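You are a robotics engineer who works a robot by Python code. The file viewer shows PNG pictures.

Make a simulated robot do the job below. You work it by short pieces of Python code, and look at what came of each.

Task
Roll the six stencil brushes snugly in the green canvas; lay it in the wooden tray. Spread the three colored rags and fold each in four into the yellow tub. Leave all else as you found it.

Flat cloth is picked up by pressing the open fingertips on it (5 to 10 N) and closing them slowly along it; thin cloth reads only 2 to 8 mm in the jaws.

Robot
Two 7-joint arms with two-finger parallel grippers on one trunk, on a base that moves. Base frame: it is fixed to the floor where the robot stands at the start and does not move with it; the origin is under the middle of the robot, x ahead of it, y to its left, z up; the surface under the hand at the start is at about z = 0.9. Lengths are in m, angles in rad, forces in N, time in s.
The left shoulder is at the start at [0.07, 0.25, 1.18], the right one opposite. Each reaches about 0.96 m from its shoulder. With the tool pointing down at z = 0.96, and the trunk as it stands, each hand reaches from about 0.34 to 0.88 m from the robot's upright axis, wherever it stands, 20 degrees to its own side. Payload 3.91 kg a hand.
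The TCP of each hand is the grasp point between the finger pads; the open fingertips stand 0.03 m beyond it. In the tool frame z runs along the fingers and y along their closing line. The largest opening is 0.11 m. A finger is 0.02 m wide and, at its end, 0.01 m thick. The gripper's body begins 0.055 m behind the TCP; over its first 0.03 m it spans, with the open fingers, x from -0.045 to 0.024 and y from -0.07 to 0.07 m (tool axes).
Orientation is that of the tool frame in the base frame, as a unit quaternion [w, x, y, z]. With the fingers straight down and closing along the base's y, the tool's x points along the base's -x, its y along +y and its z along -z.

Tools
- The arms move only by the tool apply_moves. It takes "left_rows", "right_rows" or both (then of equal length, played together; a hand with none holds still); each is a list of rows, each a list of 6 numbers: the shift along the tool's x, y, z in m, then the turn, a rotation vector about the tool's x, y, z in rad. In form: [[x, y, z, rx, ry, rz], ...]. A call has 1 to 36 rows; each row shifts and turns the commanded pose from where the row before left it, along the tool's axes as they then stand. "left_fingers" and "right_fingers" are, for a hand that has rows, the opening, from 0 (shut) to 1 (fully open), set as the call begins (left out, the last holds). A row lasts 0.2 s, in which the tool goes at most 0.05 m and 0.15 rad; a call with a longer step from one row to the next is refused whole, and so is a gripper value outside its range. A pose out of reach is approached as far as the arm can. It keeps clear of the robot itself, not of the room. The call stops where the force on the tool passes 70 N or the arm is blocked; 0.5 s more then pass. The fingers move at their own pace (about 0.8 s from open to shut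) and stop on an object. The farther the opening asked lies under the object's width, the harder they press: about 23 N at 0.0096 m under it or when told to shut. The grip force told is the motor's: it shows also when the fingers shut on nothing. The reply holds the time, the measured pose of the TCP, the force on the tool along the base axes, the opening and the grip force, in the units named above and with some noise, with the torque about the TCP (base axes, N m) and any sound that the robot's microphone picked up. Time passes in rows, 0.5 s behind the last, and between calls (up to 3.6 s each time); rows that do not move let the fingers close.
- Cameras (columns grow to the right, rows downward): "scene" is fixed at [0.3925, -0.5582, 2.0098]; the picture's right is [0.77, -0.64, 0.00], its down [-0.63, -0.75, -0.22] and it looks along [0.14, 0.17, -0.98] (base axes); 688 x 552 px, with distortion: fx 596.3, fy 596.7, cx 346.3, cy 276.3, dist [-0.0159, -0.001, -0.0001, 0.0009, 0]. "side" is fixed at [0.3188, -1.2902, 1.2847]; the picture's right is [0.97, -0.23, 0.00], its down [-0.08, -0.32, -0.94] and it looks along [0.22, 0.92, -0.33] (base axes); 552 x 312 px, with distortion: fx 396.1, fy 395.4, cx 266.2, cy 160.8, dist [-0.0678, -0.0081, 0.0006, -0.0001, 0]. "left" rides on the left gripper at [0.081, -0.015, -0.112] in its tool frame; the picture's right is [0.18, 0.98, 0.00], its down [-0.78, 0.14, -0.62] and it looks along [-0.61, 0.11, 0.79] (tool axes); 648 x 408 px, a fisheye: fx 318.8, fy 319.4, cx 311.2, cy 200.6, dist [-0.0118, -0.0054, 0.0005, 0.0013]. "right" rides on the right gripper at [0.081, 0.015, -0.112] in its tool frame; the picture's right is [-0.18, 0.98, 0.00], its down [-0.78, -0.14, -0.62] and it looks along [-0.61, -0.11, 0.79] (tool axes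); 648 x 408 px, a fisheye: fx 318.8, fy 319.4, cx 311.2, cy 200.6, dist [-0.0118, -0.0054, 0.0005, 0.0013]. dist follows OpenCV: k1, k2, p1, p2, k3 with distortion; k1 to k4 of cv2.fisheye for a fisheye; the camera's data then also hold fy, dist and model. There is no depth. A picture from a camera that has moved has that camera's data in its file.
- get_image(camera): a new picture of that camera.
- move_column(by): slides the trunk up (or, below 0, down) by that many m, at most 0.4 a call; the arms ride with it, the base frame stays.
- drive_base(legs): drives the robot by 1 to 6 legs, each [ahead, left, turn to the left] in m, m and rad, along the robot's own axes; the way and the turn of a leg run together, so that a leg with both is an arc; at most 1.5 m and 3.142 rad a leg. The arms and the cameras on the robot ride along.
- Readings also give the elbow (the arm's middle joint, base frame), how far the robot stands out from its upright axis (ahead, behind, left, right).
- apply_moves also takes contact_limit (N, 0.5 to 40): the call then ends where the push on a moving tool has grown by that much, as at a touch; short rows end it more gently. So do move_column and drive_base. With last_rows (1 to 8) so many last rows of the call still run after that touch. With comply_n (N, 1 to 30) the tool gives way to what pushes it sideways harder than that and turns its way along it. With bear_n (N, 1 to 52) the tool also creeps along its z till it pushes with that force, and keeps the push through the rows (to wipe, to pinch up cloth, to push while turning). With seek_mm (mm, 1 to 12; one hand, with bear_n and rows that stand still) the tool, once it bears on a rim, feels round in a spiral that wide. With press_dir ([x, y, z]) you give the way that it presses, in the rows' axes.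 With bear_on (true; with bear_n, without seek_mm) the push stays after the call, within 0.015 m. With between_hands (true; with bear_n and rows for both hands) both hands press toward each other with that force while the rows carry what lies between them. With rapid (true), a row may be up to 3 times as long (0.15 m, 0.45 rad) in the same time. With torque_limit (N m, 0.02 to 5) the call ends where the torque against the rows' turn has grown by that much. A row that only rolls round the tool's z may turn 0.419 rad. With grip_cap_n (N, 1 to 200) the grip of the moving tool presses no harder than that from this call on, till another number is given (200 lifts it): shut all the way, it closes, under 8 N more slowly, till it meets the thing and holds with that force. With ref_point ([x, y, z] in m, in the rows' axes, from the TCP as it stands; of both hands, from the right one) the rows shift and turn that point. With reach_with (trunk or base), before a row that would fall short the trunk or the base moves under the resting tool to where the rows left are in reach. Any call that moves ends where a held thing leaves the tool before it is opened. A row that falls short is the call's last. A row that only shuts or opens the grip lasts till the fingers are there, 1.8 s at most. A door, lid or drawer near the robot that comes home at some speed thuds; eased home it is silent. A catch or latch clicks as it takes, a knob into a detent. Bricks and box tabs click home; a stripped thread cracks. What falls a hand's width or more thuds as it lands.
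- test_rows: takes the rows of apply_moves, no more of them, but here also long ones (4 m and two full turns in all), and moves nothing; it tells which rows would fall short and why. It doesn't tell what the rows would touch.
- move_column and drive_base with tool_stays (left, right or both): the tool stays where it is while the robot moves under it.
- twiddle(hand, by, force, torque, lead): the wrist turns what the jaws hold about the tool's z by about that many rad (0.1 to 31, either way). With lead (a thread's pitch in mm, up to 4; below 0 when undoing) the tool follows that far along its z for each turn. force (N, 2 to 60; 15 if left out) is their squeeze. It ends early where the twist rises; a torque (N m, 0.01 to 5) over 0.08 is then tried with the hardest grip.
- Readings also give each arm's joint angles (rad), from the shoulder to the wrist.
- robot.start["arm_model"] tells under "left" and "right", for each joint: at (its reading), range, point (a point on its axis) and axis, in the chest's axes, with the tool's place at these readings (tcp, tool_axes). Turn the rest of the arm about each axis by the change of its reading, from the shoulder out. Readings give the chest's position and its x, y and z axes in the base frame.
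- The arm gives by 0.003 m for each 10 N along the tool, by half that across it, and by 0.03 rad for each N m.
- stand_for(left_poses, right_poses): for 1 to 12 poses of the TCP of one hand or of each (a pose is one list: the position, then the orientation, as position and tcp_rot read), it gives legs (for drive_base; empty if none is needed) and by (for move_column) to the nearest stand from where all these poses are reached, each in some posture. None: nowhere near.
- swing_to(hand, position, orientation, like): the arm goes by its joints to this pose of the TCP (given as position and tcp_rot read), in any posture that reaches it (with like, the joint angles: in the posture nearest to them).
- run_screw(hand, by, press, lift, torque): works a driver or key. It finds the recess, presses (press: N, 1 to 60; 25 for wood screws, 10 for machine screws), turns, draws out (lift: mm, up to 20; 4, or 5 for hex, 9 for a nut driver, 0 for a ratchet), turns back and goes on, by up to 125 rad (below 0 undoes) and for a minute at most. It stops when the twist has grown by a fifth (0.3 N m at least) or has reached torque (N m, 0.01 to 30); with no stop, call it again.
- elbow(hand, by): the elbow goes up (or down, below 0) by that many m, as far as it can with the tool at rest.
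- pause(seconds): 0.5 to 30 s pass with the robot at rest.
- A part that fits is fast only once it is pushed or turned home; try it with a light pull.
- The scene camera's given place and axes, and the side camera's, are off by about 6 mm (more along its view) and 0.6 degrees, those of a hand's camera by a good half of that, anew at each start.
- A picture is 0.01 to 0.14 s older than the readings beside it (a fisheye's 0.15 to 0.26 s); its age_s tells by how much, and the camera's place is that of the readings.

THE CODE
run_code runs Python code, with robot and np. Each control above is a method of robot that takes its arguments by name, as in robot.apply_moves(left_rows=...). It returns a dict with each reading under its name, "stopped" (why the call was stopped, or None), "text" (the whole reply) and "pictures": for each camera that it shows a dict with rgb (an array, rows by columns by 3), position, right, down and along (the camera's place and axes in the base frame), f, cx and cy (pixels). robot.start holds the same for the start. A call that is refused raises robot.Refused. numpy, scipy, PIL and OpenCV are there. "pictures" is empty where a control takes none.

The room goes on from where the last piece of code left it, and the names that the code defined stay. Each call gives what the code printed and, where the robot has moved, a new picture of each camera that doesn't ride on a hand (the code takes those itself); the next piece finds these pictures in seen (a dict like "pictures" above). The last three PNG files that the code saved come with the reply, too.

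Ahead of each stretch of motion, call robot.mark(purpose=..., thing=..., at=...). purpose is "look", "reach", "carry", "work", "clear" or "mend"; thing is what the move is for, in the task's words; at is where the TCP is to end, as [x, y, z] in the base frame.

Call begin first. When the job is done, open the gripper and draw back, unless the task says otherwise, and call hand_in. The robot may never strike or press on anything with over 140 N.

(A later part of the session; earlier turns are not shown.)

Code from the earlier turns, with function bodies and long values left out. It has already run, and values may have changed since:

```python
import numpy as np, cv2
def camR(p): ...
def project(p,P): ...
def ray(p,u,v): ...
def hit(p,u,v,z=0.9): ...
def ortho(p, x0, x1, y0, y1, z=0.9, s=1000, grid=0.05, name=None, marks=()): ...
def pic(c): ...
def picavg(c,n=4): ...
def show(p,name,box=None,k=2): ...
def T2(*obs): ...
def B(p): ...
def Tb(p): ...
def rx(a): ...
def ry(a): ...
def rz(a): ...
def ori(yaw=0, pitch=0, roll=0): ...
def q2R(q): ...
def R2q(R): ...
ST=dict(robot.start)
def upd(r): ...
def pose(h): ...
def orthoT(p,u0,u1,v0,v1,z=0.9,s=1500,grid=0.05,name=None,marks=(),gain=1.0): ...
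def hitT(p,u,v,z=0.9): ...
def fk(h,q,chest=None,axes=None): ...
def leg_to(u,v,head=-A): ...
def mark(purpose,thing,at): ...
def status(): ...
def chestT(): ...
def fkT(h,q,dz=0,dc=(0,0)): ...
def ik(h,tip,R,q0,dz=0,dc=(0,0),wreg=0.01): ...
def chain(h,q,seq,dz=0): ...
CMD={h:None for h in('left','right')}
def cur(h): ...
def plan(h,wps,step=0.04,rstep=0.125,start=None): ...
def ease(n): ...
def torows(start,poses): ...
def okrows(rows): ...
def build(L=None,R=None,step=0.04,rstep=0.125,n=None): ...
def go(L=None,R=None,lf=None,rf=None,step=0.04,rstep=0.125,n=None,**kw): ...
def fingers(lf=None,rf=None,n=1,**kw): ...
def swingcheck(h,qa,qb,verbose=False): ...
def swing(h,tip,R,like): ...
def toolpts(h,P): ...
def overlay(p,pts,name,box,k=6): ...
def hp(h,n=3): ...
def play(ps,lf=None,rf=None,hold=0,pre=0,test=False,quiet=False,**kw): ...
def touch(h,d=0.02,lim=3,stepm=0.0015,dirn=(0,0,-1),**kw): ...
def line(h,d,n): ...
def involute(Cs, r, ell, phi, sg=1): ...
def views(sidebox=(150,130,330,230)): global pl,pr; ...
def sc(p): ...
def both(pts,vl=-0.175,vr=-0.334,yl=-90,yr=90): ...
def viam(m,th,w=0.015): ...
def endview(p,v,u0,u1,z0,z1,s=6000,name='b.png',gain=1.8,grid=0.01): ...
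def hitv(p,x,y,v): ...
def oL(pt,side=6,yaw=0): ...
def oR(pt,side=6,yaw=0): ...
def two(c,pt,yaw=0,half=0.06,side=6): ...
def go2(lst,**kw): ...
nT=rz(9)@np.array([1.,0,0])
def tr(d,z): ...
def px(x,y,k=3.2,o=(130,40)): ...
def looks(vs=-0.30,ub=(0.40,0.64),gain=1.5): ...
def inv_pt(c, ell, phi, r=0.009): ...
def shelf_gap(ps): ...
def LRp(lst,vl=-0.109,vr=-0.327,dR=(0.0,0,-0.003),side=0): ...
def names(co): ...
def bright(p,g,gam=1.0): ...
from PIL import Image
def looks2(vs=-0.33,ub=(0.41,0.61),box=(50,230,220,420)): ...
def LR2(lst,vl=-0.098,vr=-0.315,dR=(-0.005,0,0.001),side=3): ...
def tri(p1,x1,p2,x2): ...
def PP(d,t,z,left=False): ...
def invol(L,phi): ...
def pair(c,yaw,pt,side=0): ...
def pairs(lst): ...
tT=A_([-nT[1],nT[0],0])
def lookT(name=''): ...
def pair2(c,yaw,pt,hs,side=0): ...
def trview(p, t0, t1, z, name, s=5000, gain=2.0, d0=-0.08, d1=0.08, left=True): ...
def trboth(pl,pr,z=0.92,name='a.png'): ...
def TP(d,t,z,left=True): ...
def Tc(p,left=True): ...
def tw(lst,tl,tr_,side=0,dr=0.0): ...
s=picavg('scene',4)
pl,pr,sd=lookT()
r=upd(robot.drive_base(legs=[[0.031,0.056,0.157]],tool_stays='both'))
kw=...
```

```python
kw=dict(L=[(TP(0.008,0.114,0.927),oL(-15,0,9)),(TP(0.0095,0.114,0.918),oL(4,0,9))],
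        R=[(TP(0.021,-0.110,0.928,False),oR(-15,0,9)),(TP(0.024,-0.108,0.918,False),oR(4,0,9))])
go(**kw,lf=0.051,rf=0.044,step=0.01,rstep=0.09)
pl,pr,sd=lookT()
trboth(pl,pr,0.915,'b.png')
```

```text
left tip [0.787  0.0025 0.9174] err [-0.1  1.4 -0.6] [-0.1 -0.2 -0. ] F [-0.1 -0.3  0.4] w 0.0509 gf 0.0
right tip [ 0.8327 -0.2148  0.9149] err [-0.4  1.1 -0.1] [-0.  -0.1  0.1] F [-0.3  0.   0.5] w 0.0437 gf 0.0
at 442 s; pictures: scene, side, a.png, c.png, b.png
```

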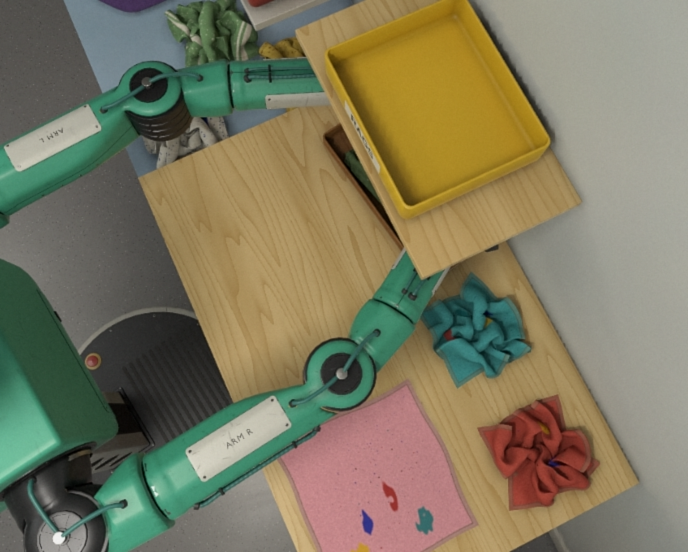

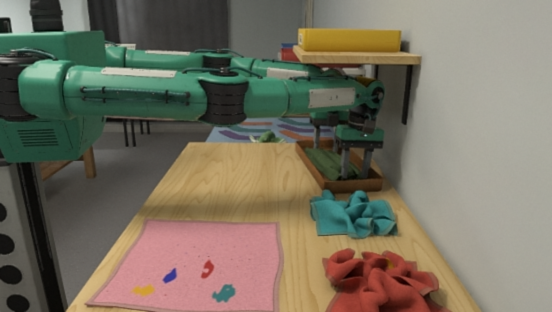

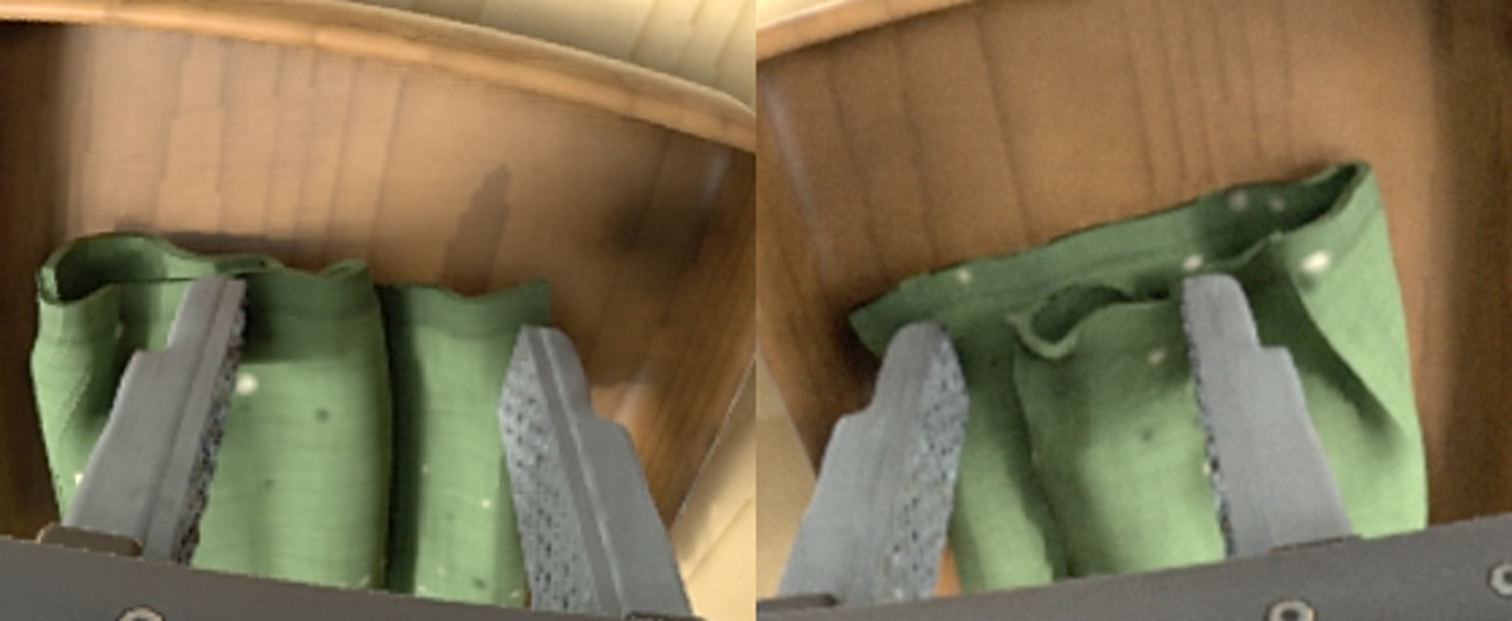

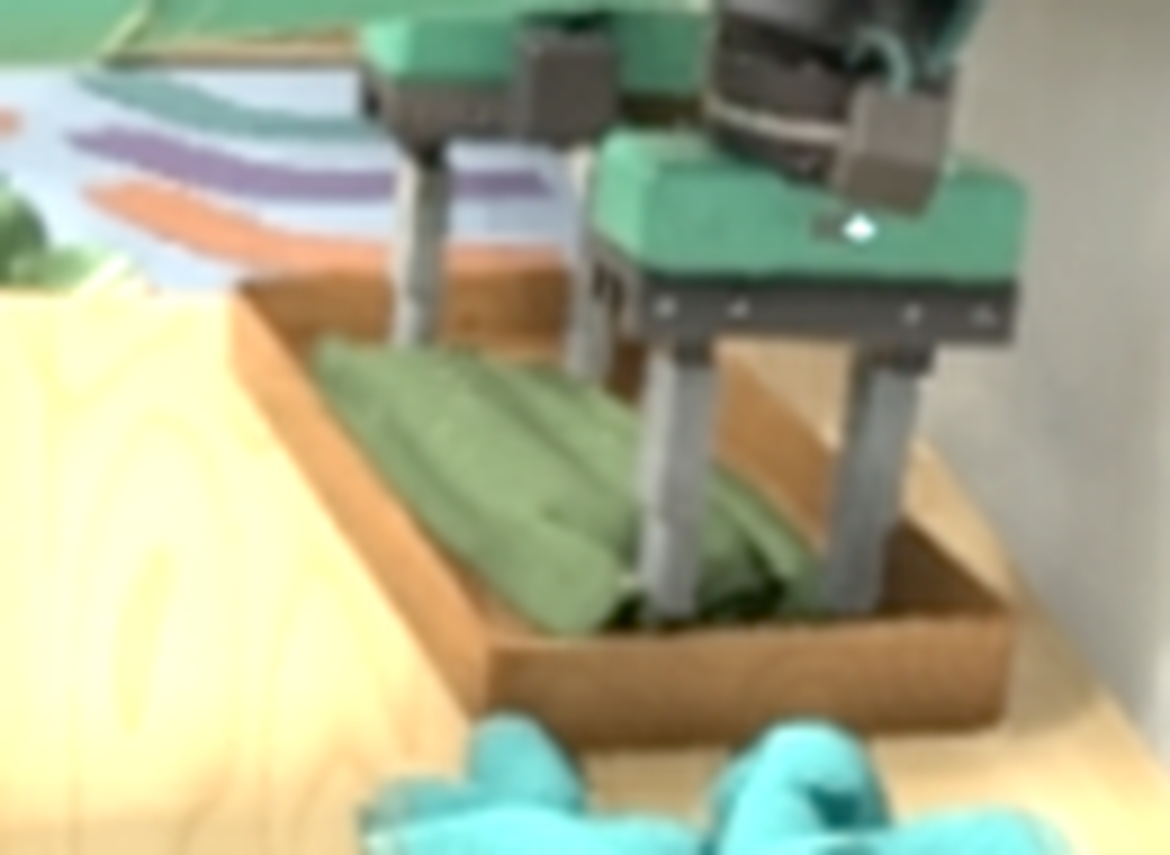

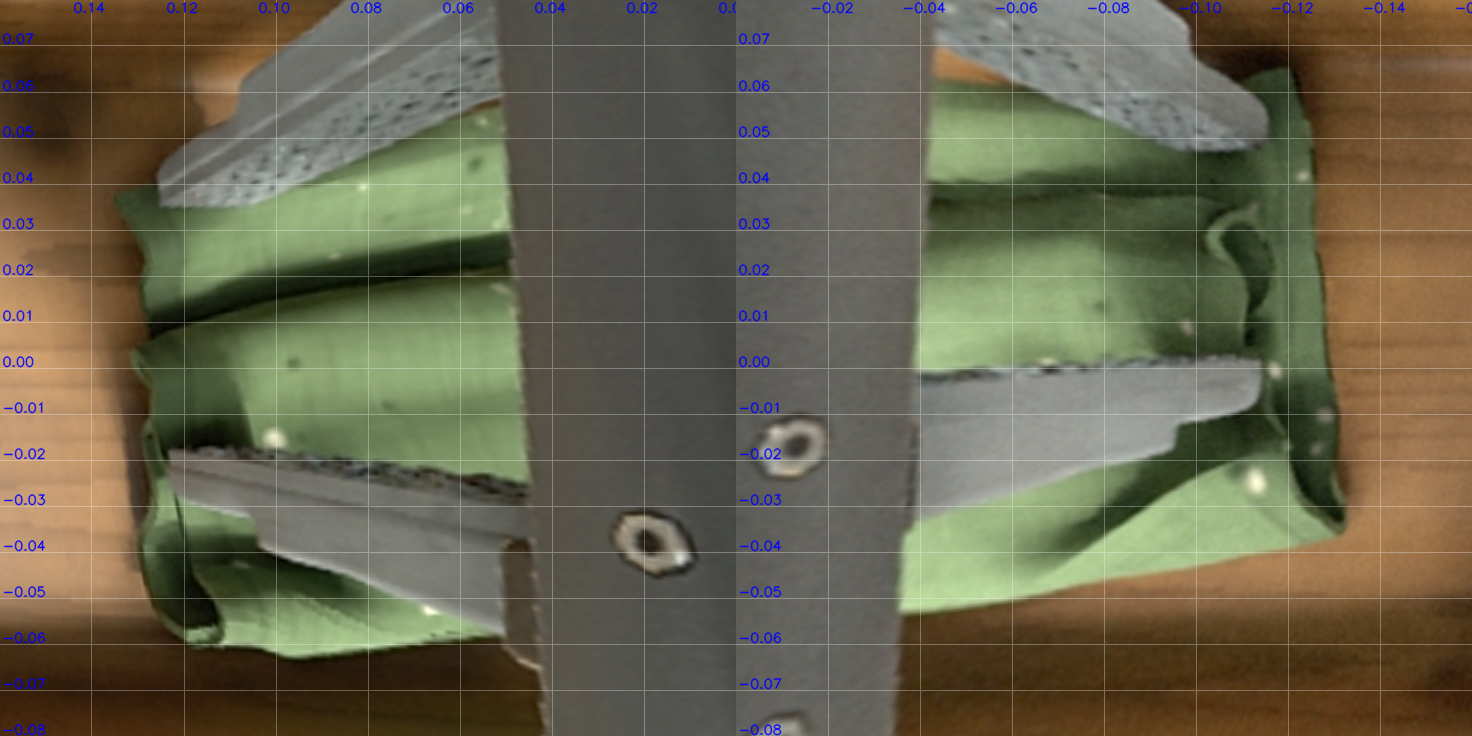

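```python
mark('reach','green canvas roll (pinch the far side)',TP(0.002,0.114,0.942))
play({'left':[cur('left')]*3,'right':[cur('right')]*3},bear_n=5)
play({'left':line('left',-nT*0.007,8),'right':line('right',-nT*0.008,8)},lf=0,rf=0,bear_n=5,grip_cap_n=7.8,hold=1)
print(Tc(pose('left')[0]),Tc(pose('right')[0],False))
pl,pr,sd=lookT()
```

```text
left tip [0.7862 0.0024 0.9114] err [-0.8 -0.1 -6. ] [-0.2 -0.   0. ] F [-0.2 -0.5  0.6] w 0.0509 gf 0.0
right tip [ 0.8324 -0.2149  0.9094] err [-0.3 -0.1 -5.5] [0. 0. 0.] F [-0.   0.1  1. ] w 0.0437 gf 0.4
left tip [7.785e-01 7.000e-04 9.103e-01] err [-0.7 -0.6 -1.1] [ 0.2  0.  -0. ] F [-0.7 -1.6  4.4] w 0.0178 gf 0.5
right tip [ 0.8237 -0.2161  0.9085] err [-0.7  0.  -0.9] [ 0.3  0.2 -0.3] F [-1.4  0.6  4.7] w 0.0115 gf 2.3
[0.00103102 0.11494418 0.91026628] [ 0.01472406 -0.10669533  0.91147615]
at 446 s; pictures: scene, side, a.png, c.png
```

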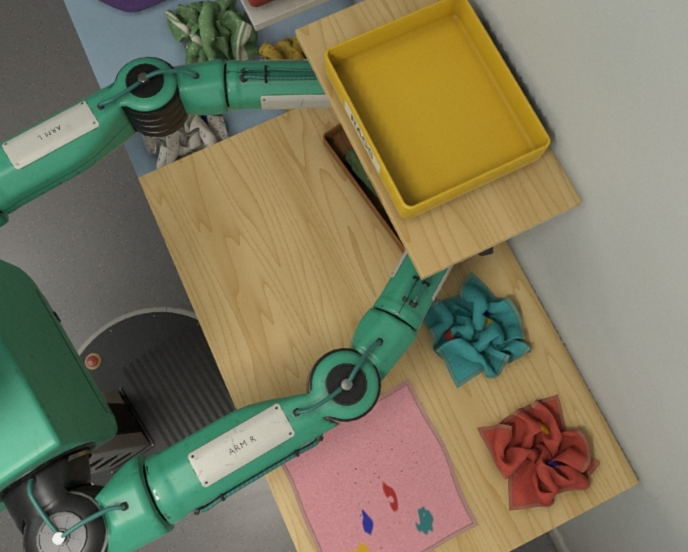

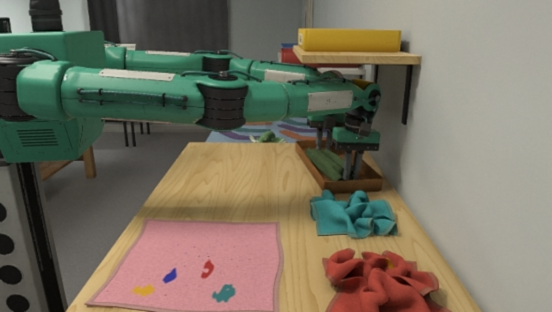

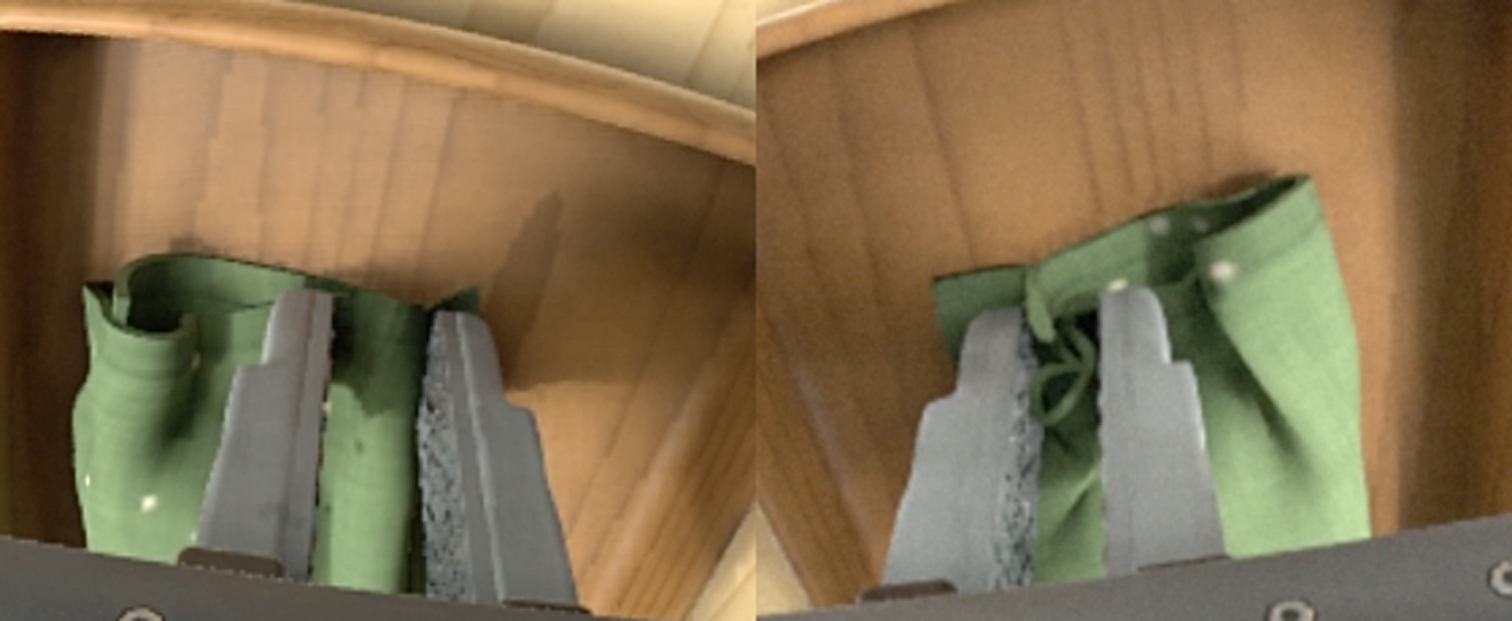

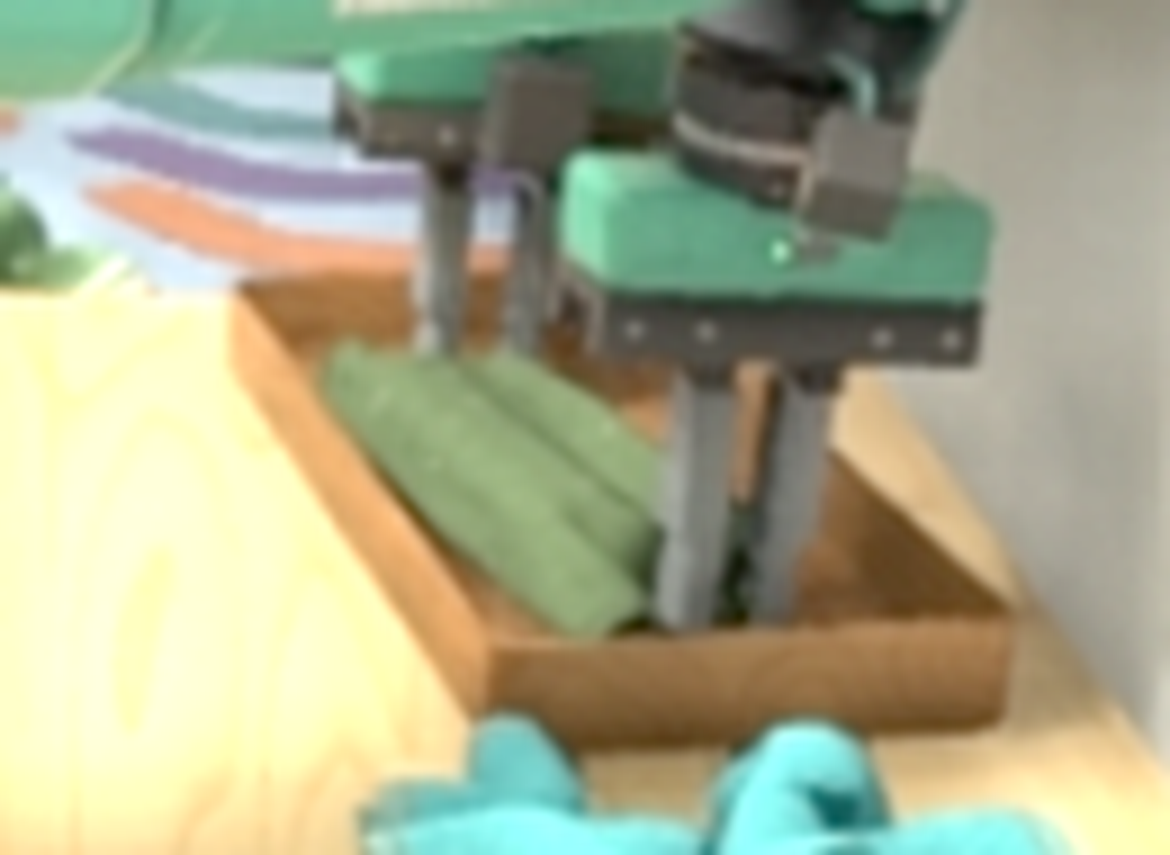

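```python
play({'left':[cur('left')]*4,'right':[cur('right')]*4},lf=0,rf=0,bear_n=4,grip_cap_n=15)
pl,pr,sd=lookT()
Image.fromarray(cv2.resize(np.hstack([bright(pl,2.4,0.75)['rgb'][115:225,255:375],bright(pr,2.4,0.75)['rgb'][115:225,255:375]]),None,fx=6.3,fy=6.3,interpolation=cv2.INTER_CUBIC)).save('b.png')
```

```text
left tip [7.783e-01 5.000e-04 9.106e-01] err [-0.2 -0.2  0.3] [-0.1  0.2  0. ] F [-0.4 -0.9  4.6] w 0.0046 gf 20.2
right tip [ 0.8238 -0.2156  0.9097] err [0.  0.5 1.2] [-0.2  0.   0.3] F [-0.2  0.5  4.9] w 0.0046 gf 13.8
at 447 s; pictures: scene, side, a.png, c.png, b.png
```

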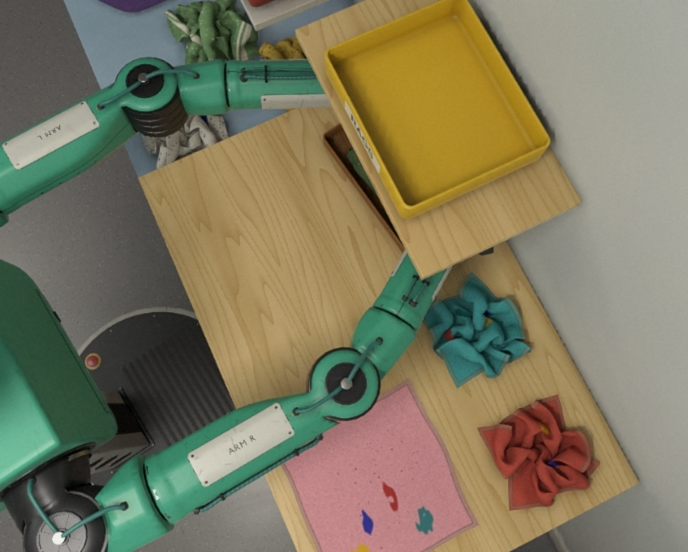

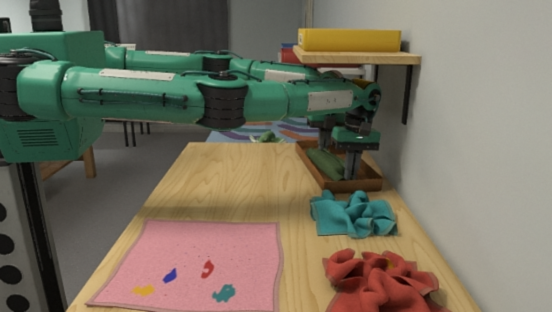

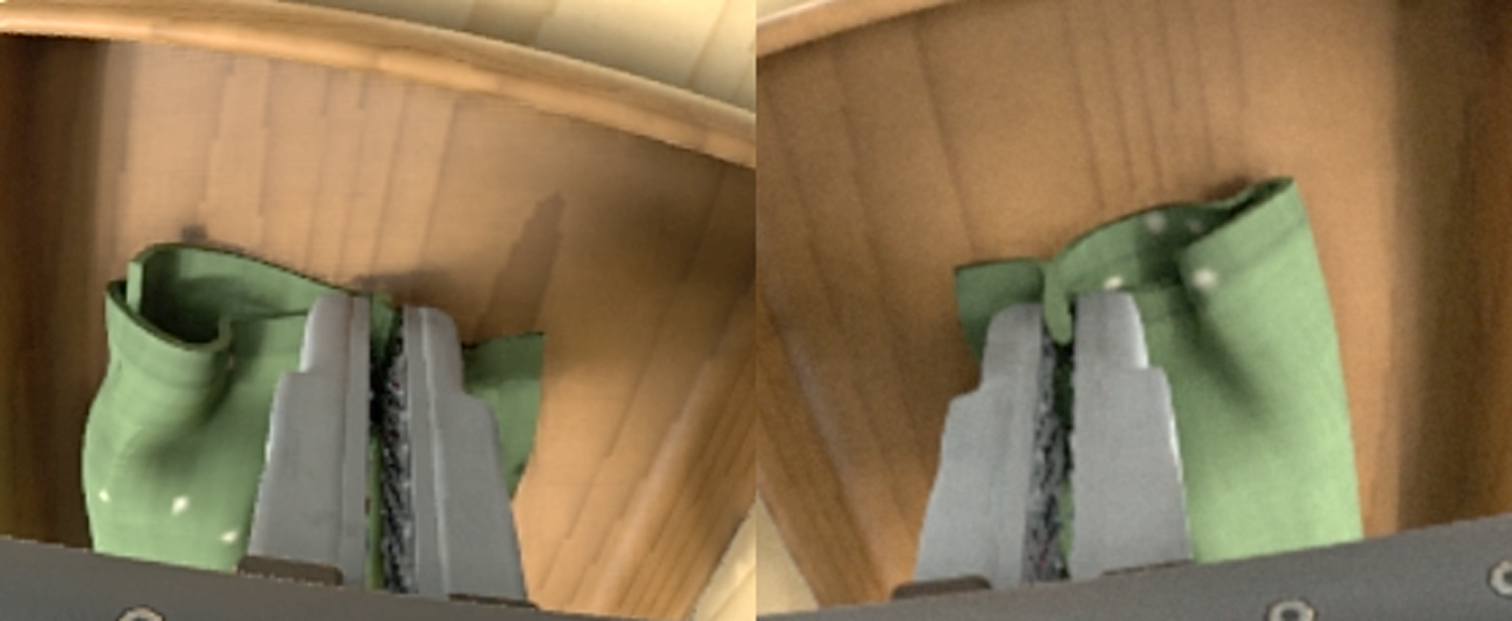

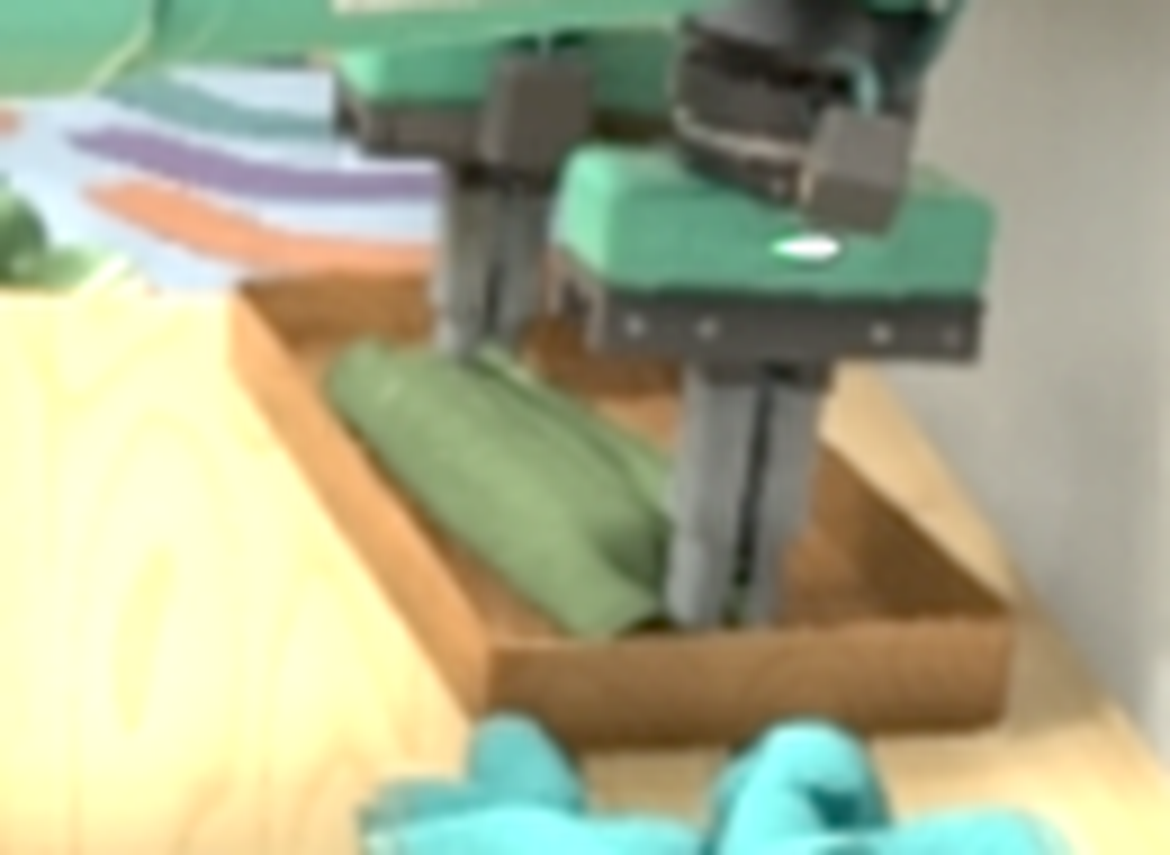

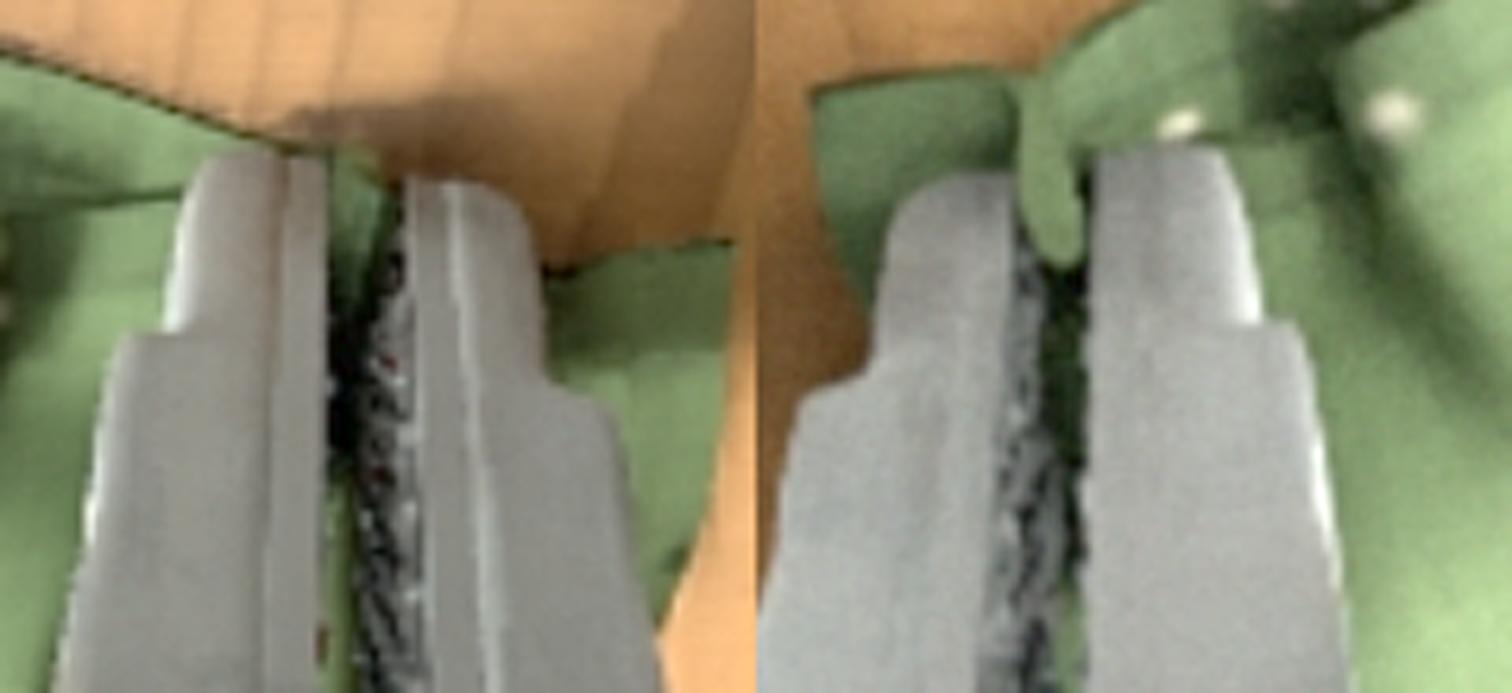

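```python
mark('carry','green canvas roll (out of the tray, to re-roll it tighter)',TP(-0.008,0.115,0.966))
kw=dict(L=[(TP(0.000,0.115,0.920),oL(-10,0,9)),(TP(-0.005,0.115,0.938),oL(-27,0,9))],
        R=[(TP(0.012,-0.107,0.920,False),oR(-10,0,9)),(TP(0.0,-0.108,0.938,False),oR(-27,0,9))])
print(shelf_gap(kw['L']),shelf_gap(kw['R']))
go(**kw,lf=0,rf=0,step=0.01,rstep=0.11,grip_cap_n=200)
pl,pr,sd=lookT()
Image.fromarray(cv2.resize(np.hstack([bright(pl,2.4,0.75)['rgb'][115:225,255:375],bright(pr,2.4,0.75)['rgb'][115:225,255:375]]),None,fx=6.3,fy=6.3,interpolation=cv2.INTER_CUBIC)).save('b.png')
```

```text
[0.07  0.074] [0.073 0.076]
left tip [7.737e-01 8.000e-04 9.366e-01] err [ 1.2  1.  -1.4] [0.1 0.2 0.2] F [-0.5 -0.4 -0.1] w 0.0043 gf 18.9
right tip [ 0.8104 -0.2199  0.9321] err [ 1.  -0.2 -2.9] [ 0.2 -0.1 -0.2] F [-0.2 -0.5 -0.4] w 0.0043 gf 22.7
at 449 s; pictures: scene, side, a.png, c.png, b.png
```

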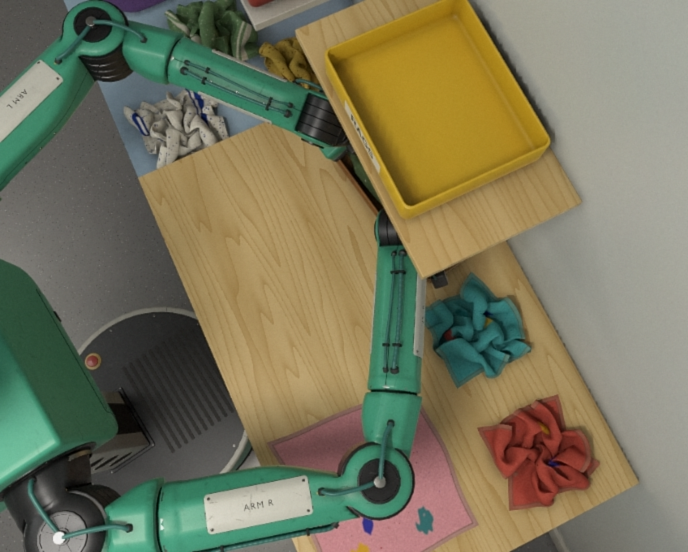

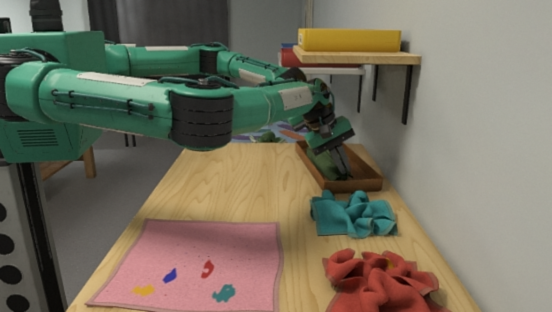

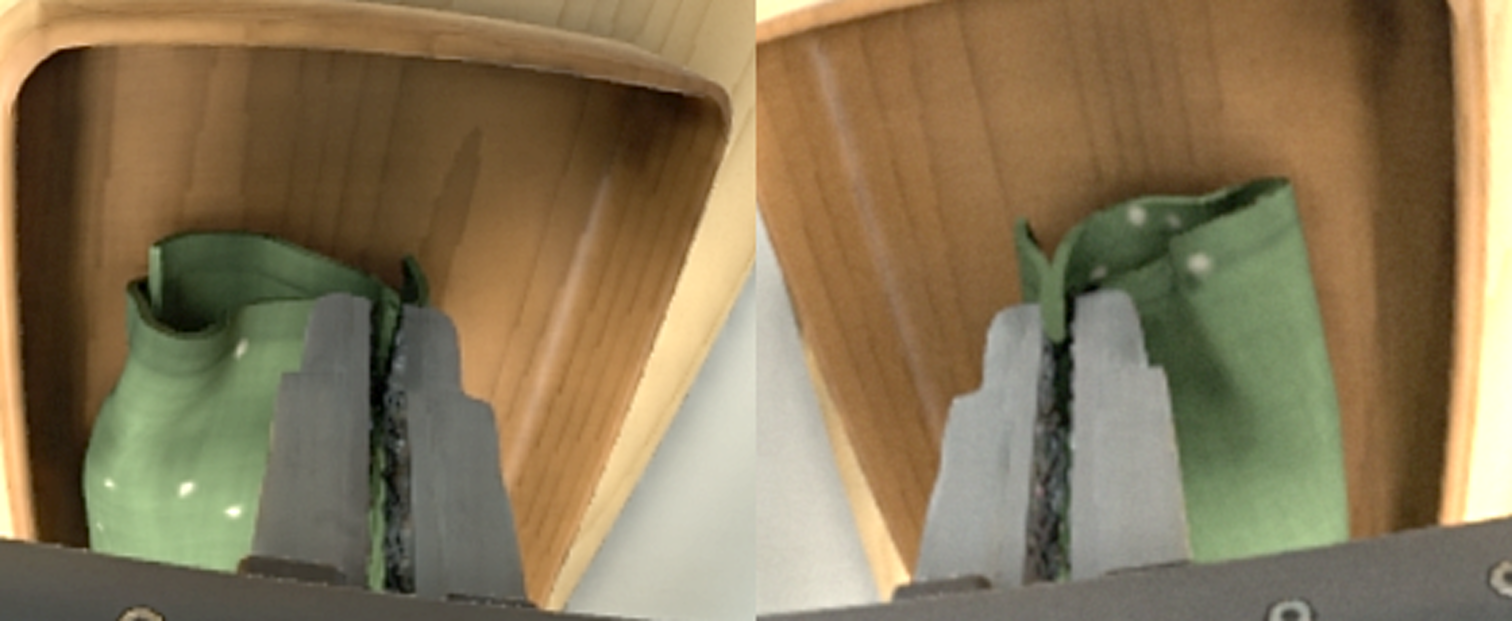

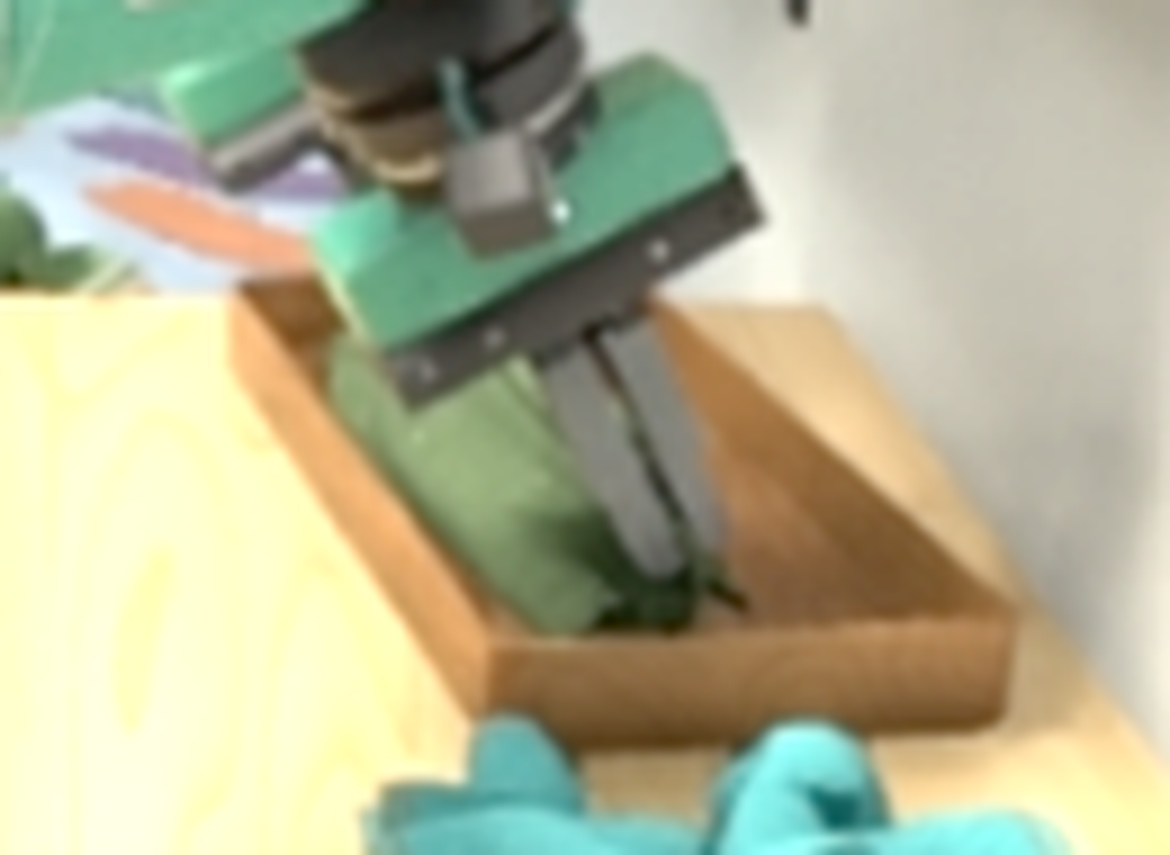

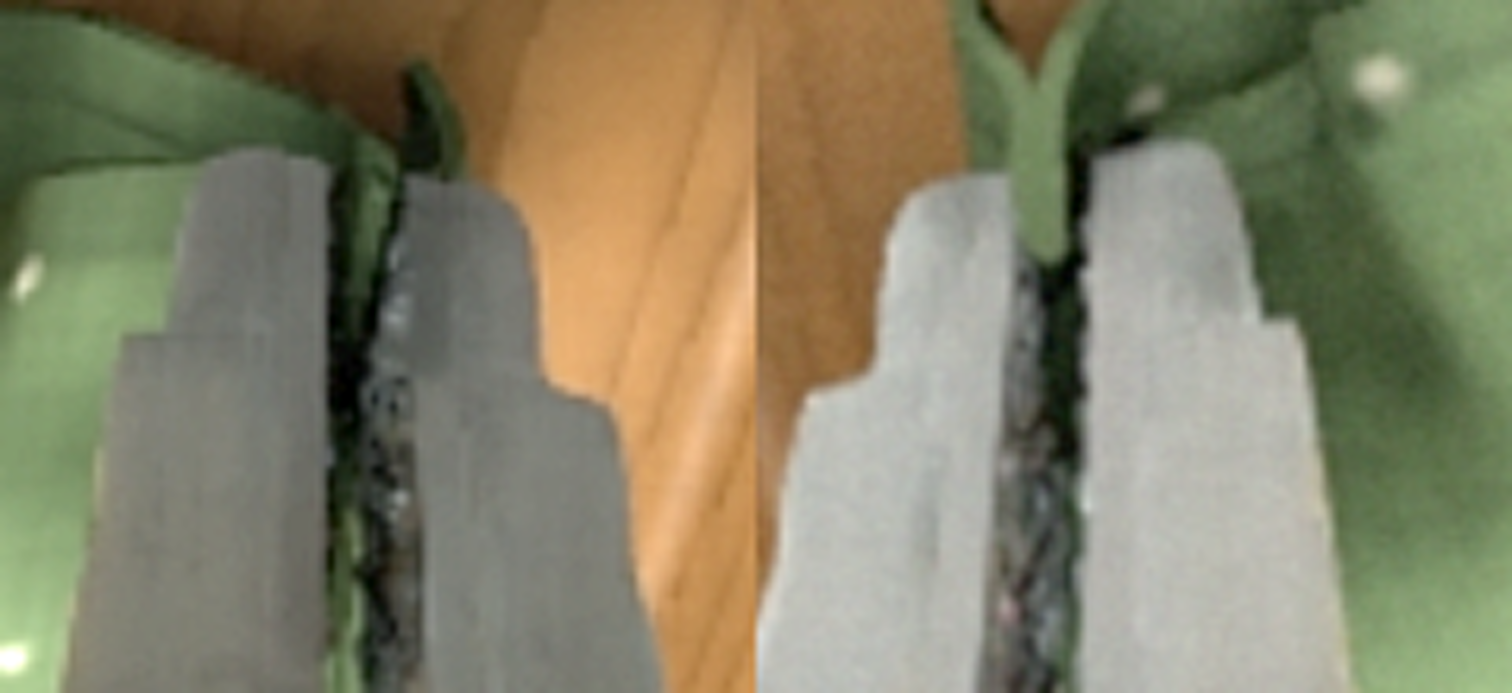

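```python
HS=0.112
c0=tT*0.0035
way=[(tr(-0.012,0.957)+c0,9,-38),(tr(-0.022,0.985)+c0,9,-45),(tr(-0.035,1.008)+c0,9,-50)]
kw=pairs(way); print(shelf_gap(kw['L']),shelf_gap(kw['R']))
go(**kw,step=0.014,rstep=0.11)
pl,pr,sd=lookT()
```

```text
[0.093 0.106 0.123] [0.082 0.086 0.098]
left tip [ 0.7424 -0.0044  1.0075] err [-0.4 -0.  -0.5] [ 0.2 -0.  -0.3] F [-0.4  0.1 -0.7] w 0.0042 gf 19.0
right tip [ 0.7746 -0.2249  1.0055] err [-0.3  0.7  0.5] [-0.2 -0.1  0. ] F [ 0.8 -0.5 -1.6] w 0.0043 gf 22.9
at 451 s; pictures: scene, side, a.png, c.png
```

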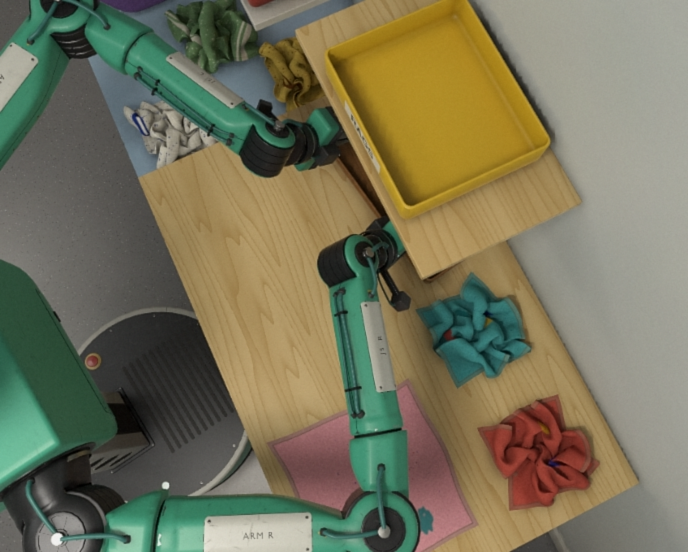

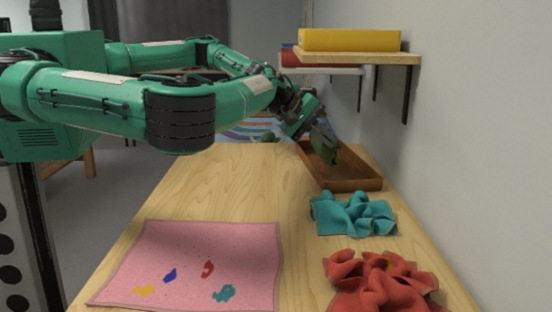

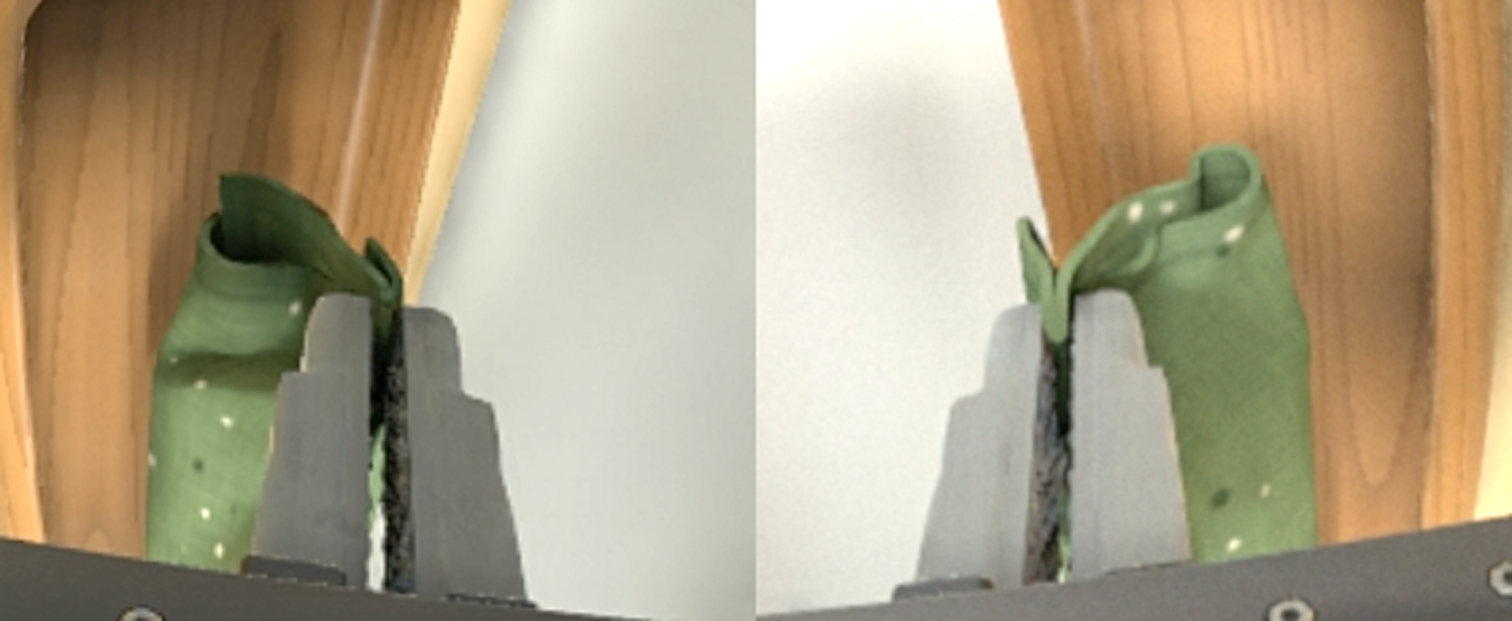

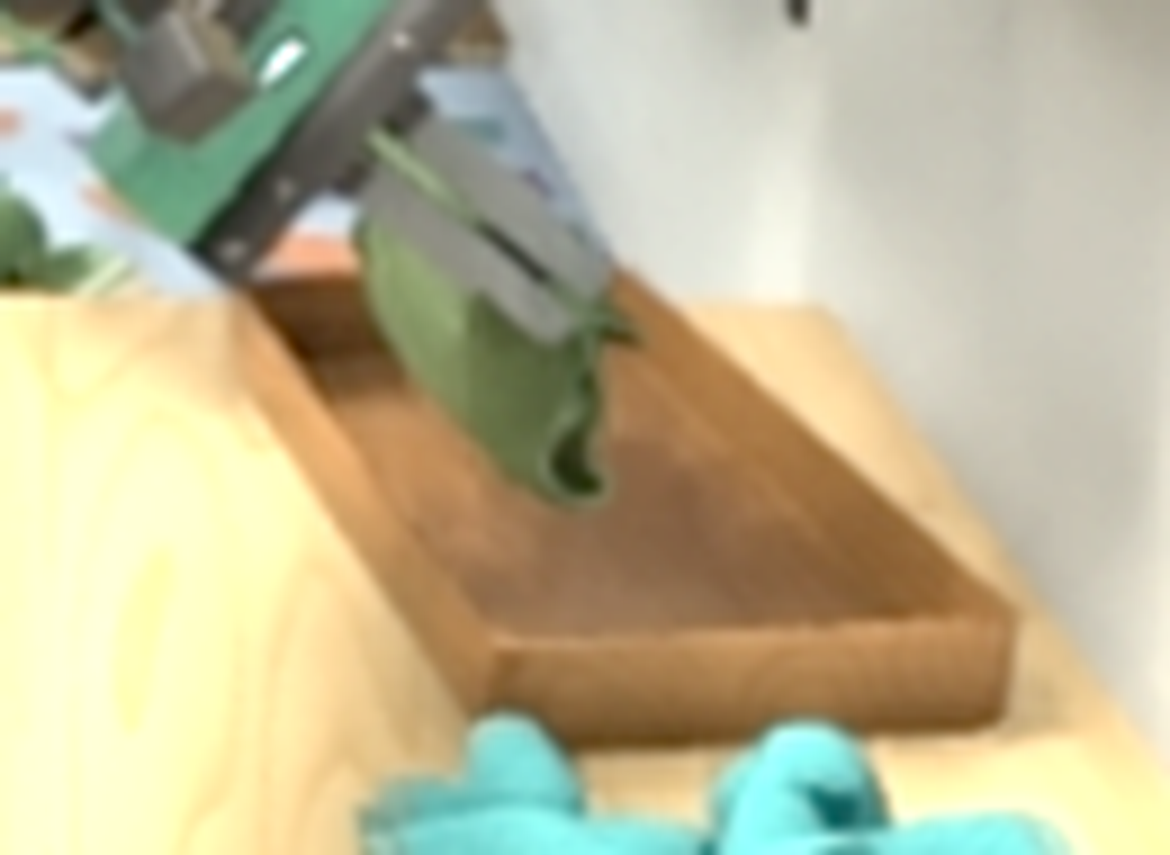

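```python
way=[(tr(-0.075,1.015)+c0,9,-49),(tr(-0.135,1.015)+c0,13,-46),((0.60,-0.145,1.008),27,-37),((0.54,-0.15,0.992),52,-24),((0.508,-0.145,0.978),77,-12),((0.502,-0.13,0.966),89,-3)]
kw=pairs(way); print(shelf_gap(kw['L']),shelf_gap(kw['R']))
mark('carry','green canvas roll (to the bench, to re-roll it tighter)',(0.39,-0.055,0.945))
r=go(**kw,step=0.03,rstep=0.105,test=True)
if 'every row' in r['text']:
    go(**kw,step=0.03,rstep=0.105)
    way=[((0.502,-0.115,0.955),90,2),((0.502,-0.095,0.947),90,6),((0.502,-0.076,0.938),90,9),((0.502,-0.062,0.926),90,10),((0.502,-0.054,0.912),90,10)]
    go(**pairs(way),step=0.013)
    s=picavg('scene',6)
    orthoT(sc(s),0.33,0.70,-0.42,0.12,0.91,2400,0.05,'b.png',gain=1.4)
    pl=hp('left',5);pr=hp('right',5)
    Image.fromarray(cv2.resize(np.hstack([bright(pl,1.4,0.75)['rgb'][30:260,170:450],bright(pr,1.4,0.75)['rgb'][30:260,190:470]]),None,fx=2.7,fy=2.7,interpolation=cv2.INTER_CUBIC)).save('a.png')
```

```text
[0.153 0.207 0.255 0.289 0.297 0.296] [0.124 0.161 0.157 0.116 0.083 0.078]
every row is in reach
left tip [ 0.3903 -0.1294  0.9657] err [ 0.3 -1.4 -0.3] [-0.1  0.   0.1] F [-0.1 -0.  -0.3] w 0.0042 gf 18.8
right tip [ 0.6109 -0.1327  0.9624] err [-0.1 -0.7 -0.6] [-0.2  0.  -0.1] F [-0.8  0.1 -0.3] w 0.0042 gf 22.4
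left tip [ 0.3898 -0.0545  0.9115] err [-0.2 -0.5 -0.5] [-0.1 -0.3 -0. ] F [ 0.1 -0.2  0.7] w 0.0042 gf 18.6
right tip [ 0.6107 -0.0531  0.9098] err [-0.3  0.9  0.8] [ 0.4 -0.1 -0. ] F [-0.7 -0.3  1. ] w 0.0042 gf 23.1
at 458 s; pictures: scene, side, b.png, a.png
```

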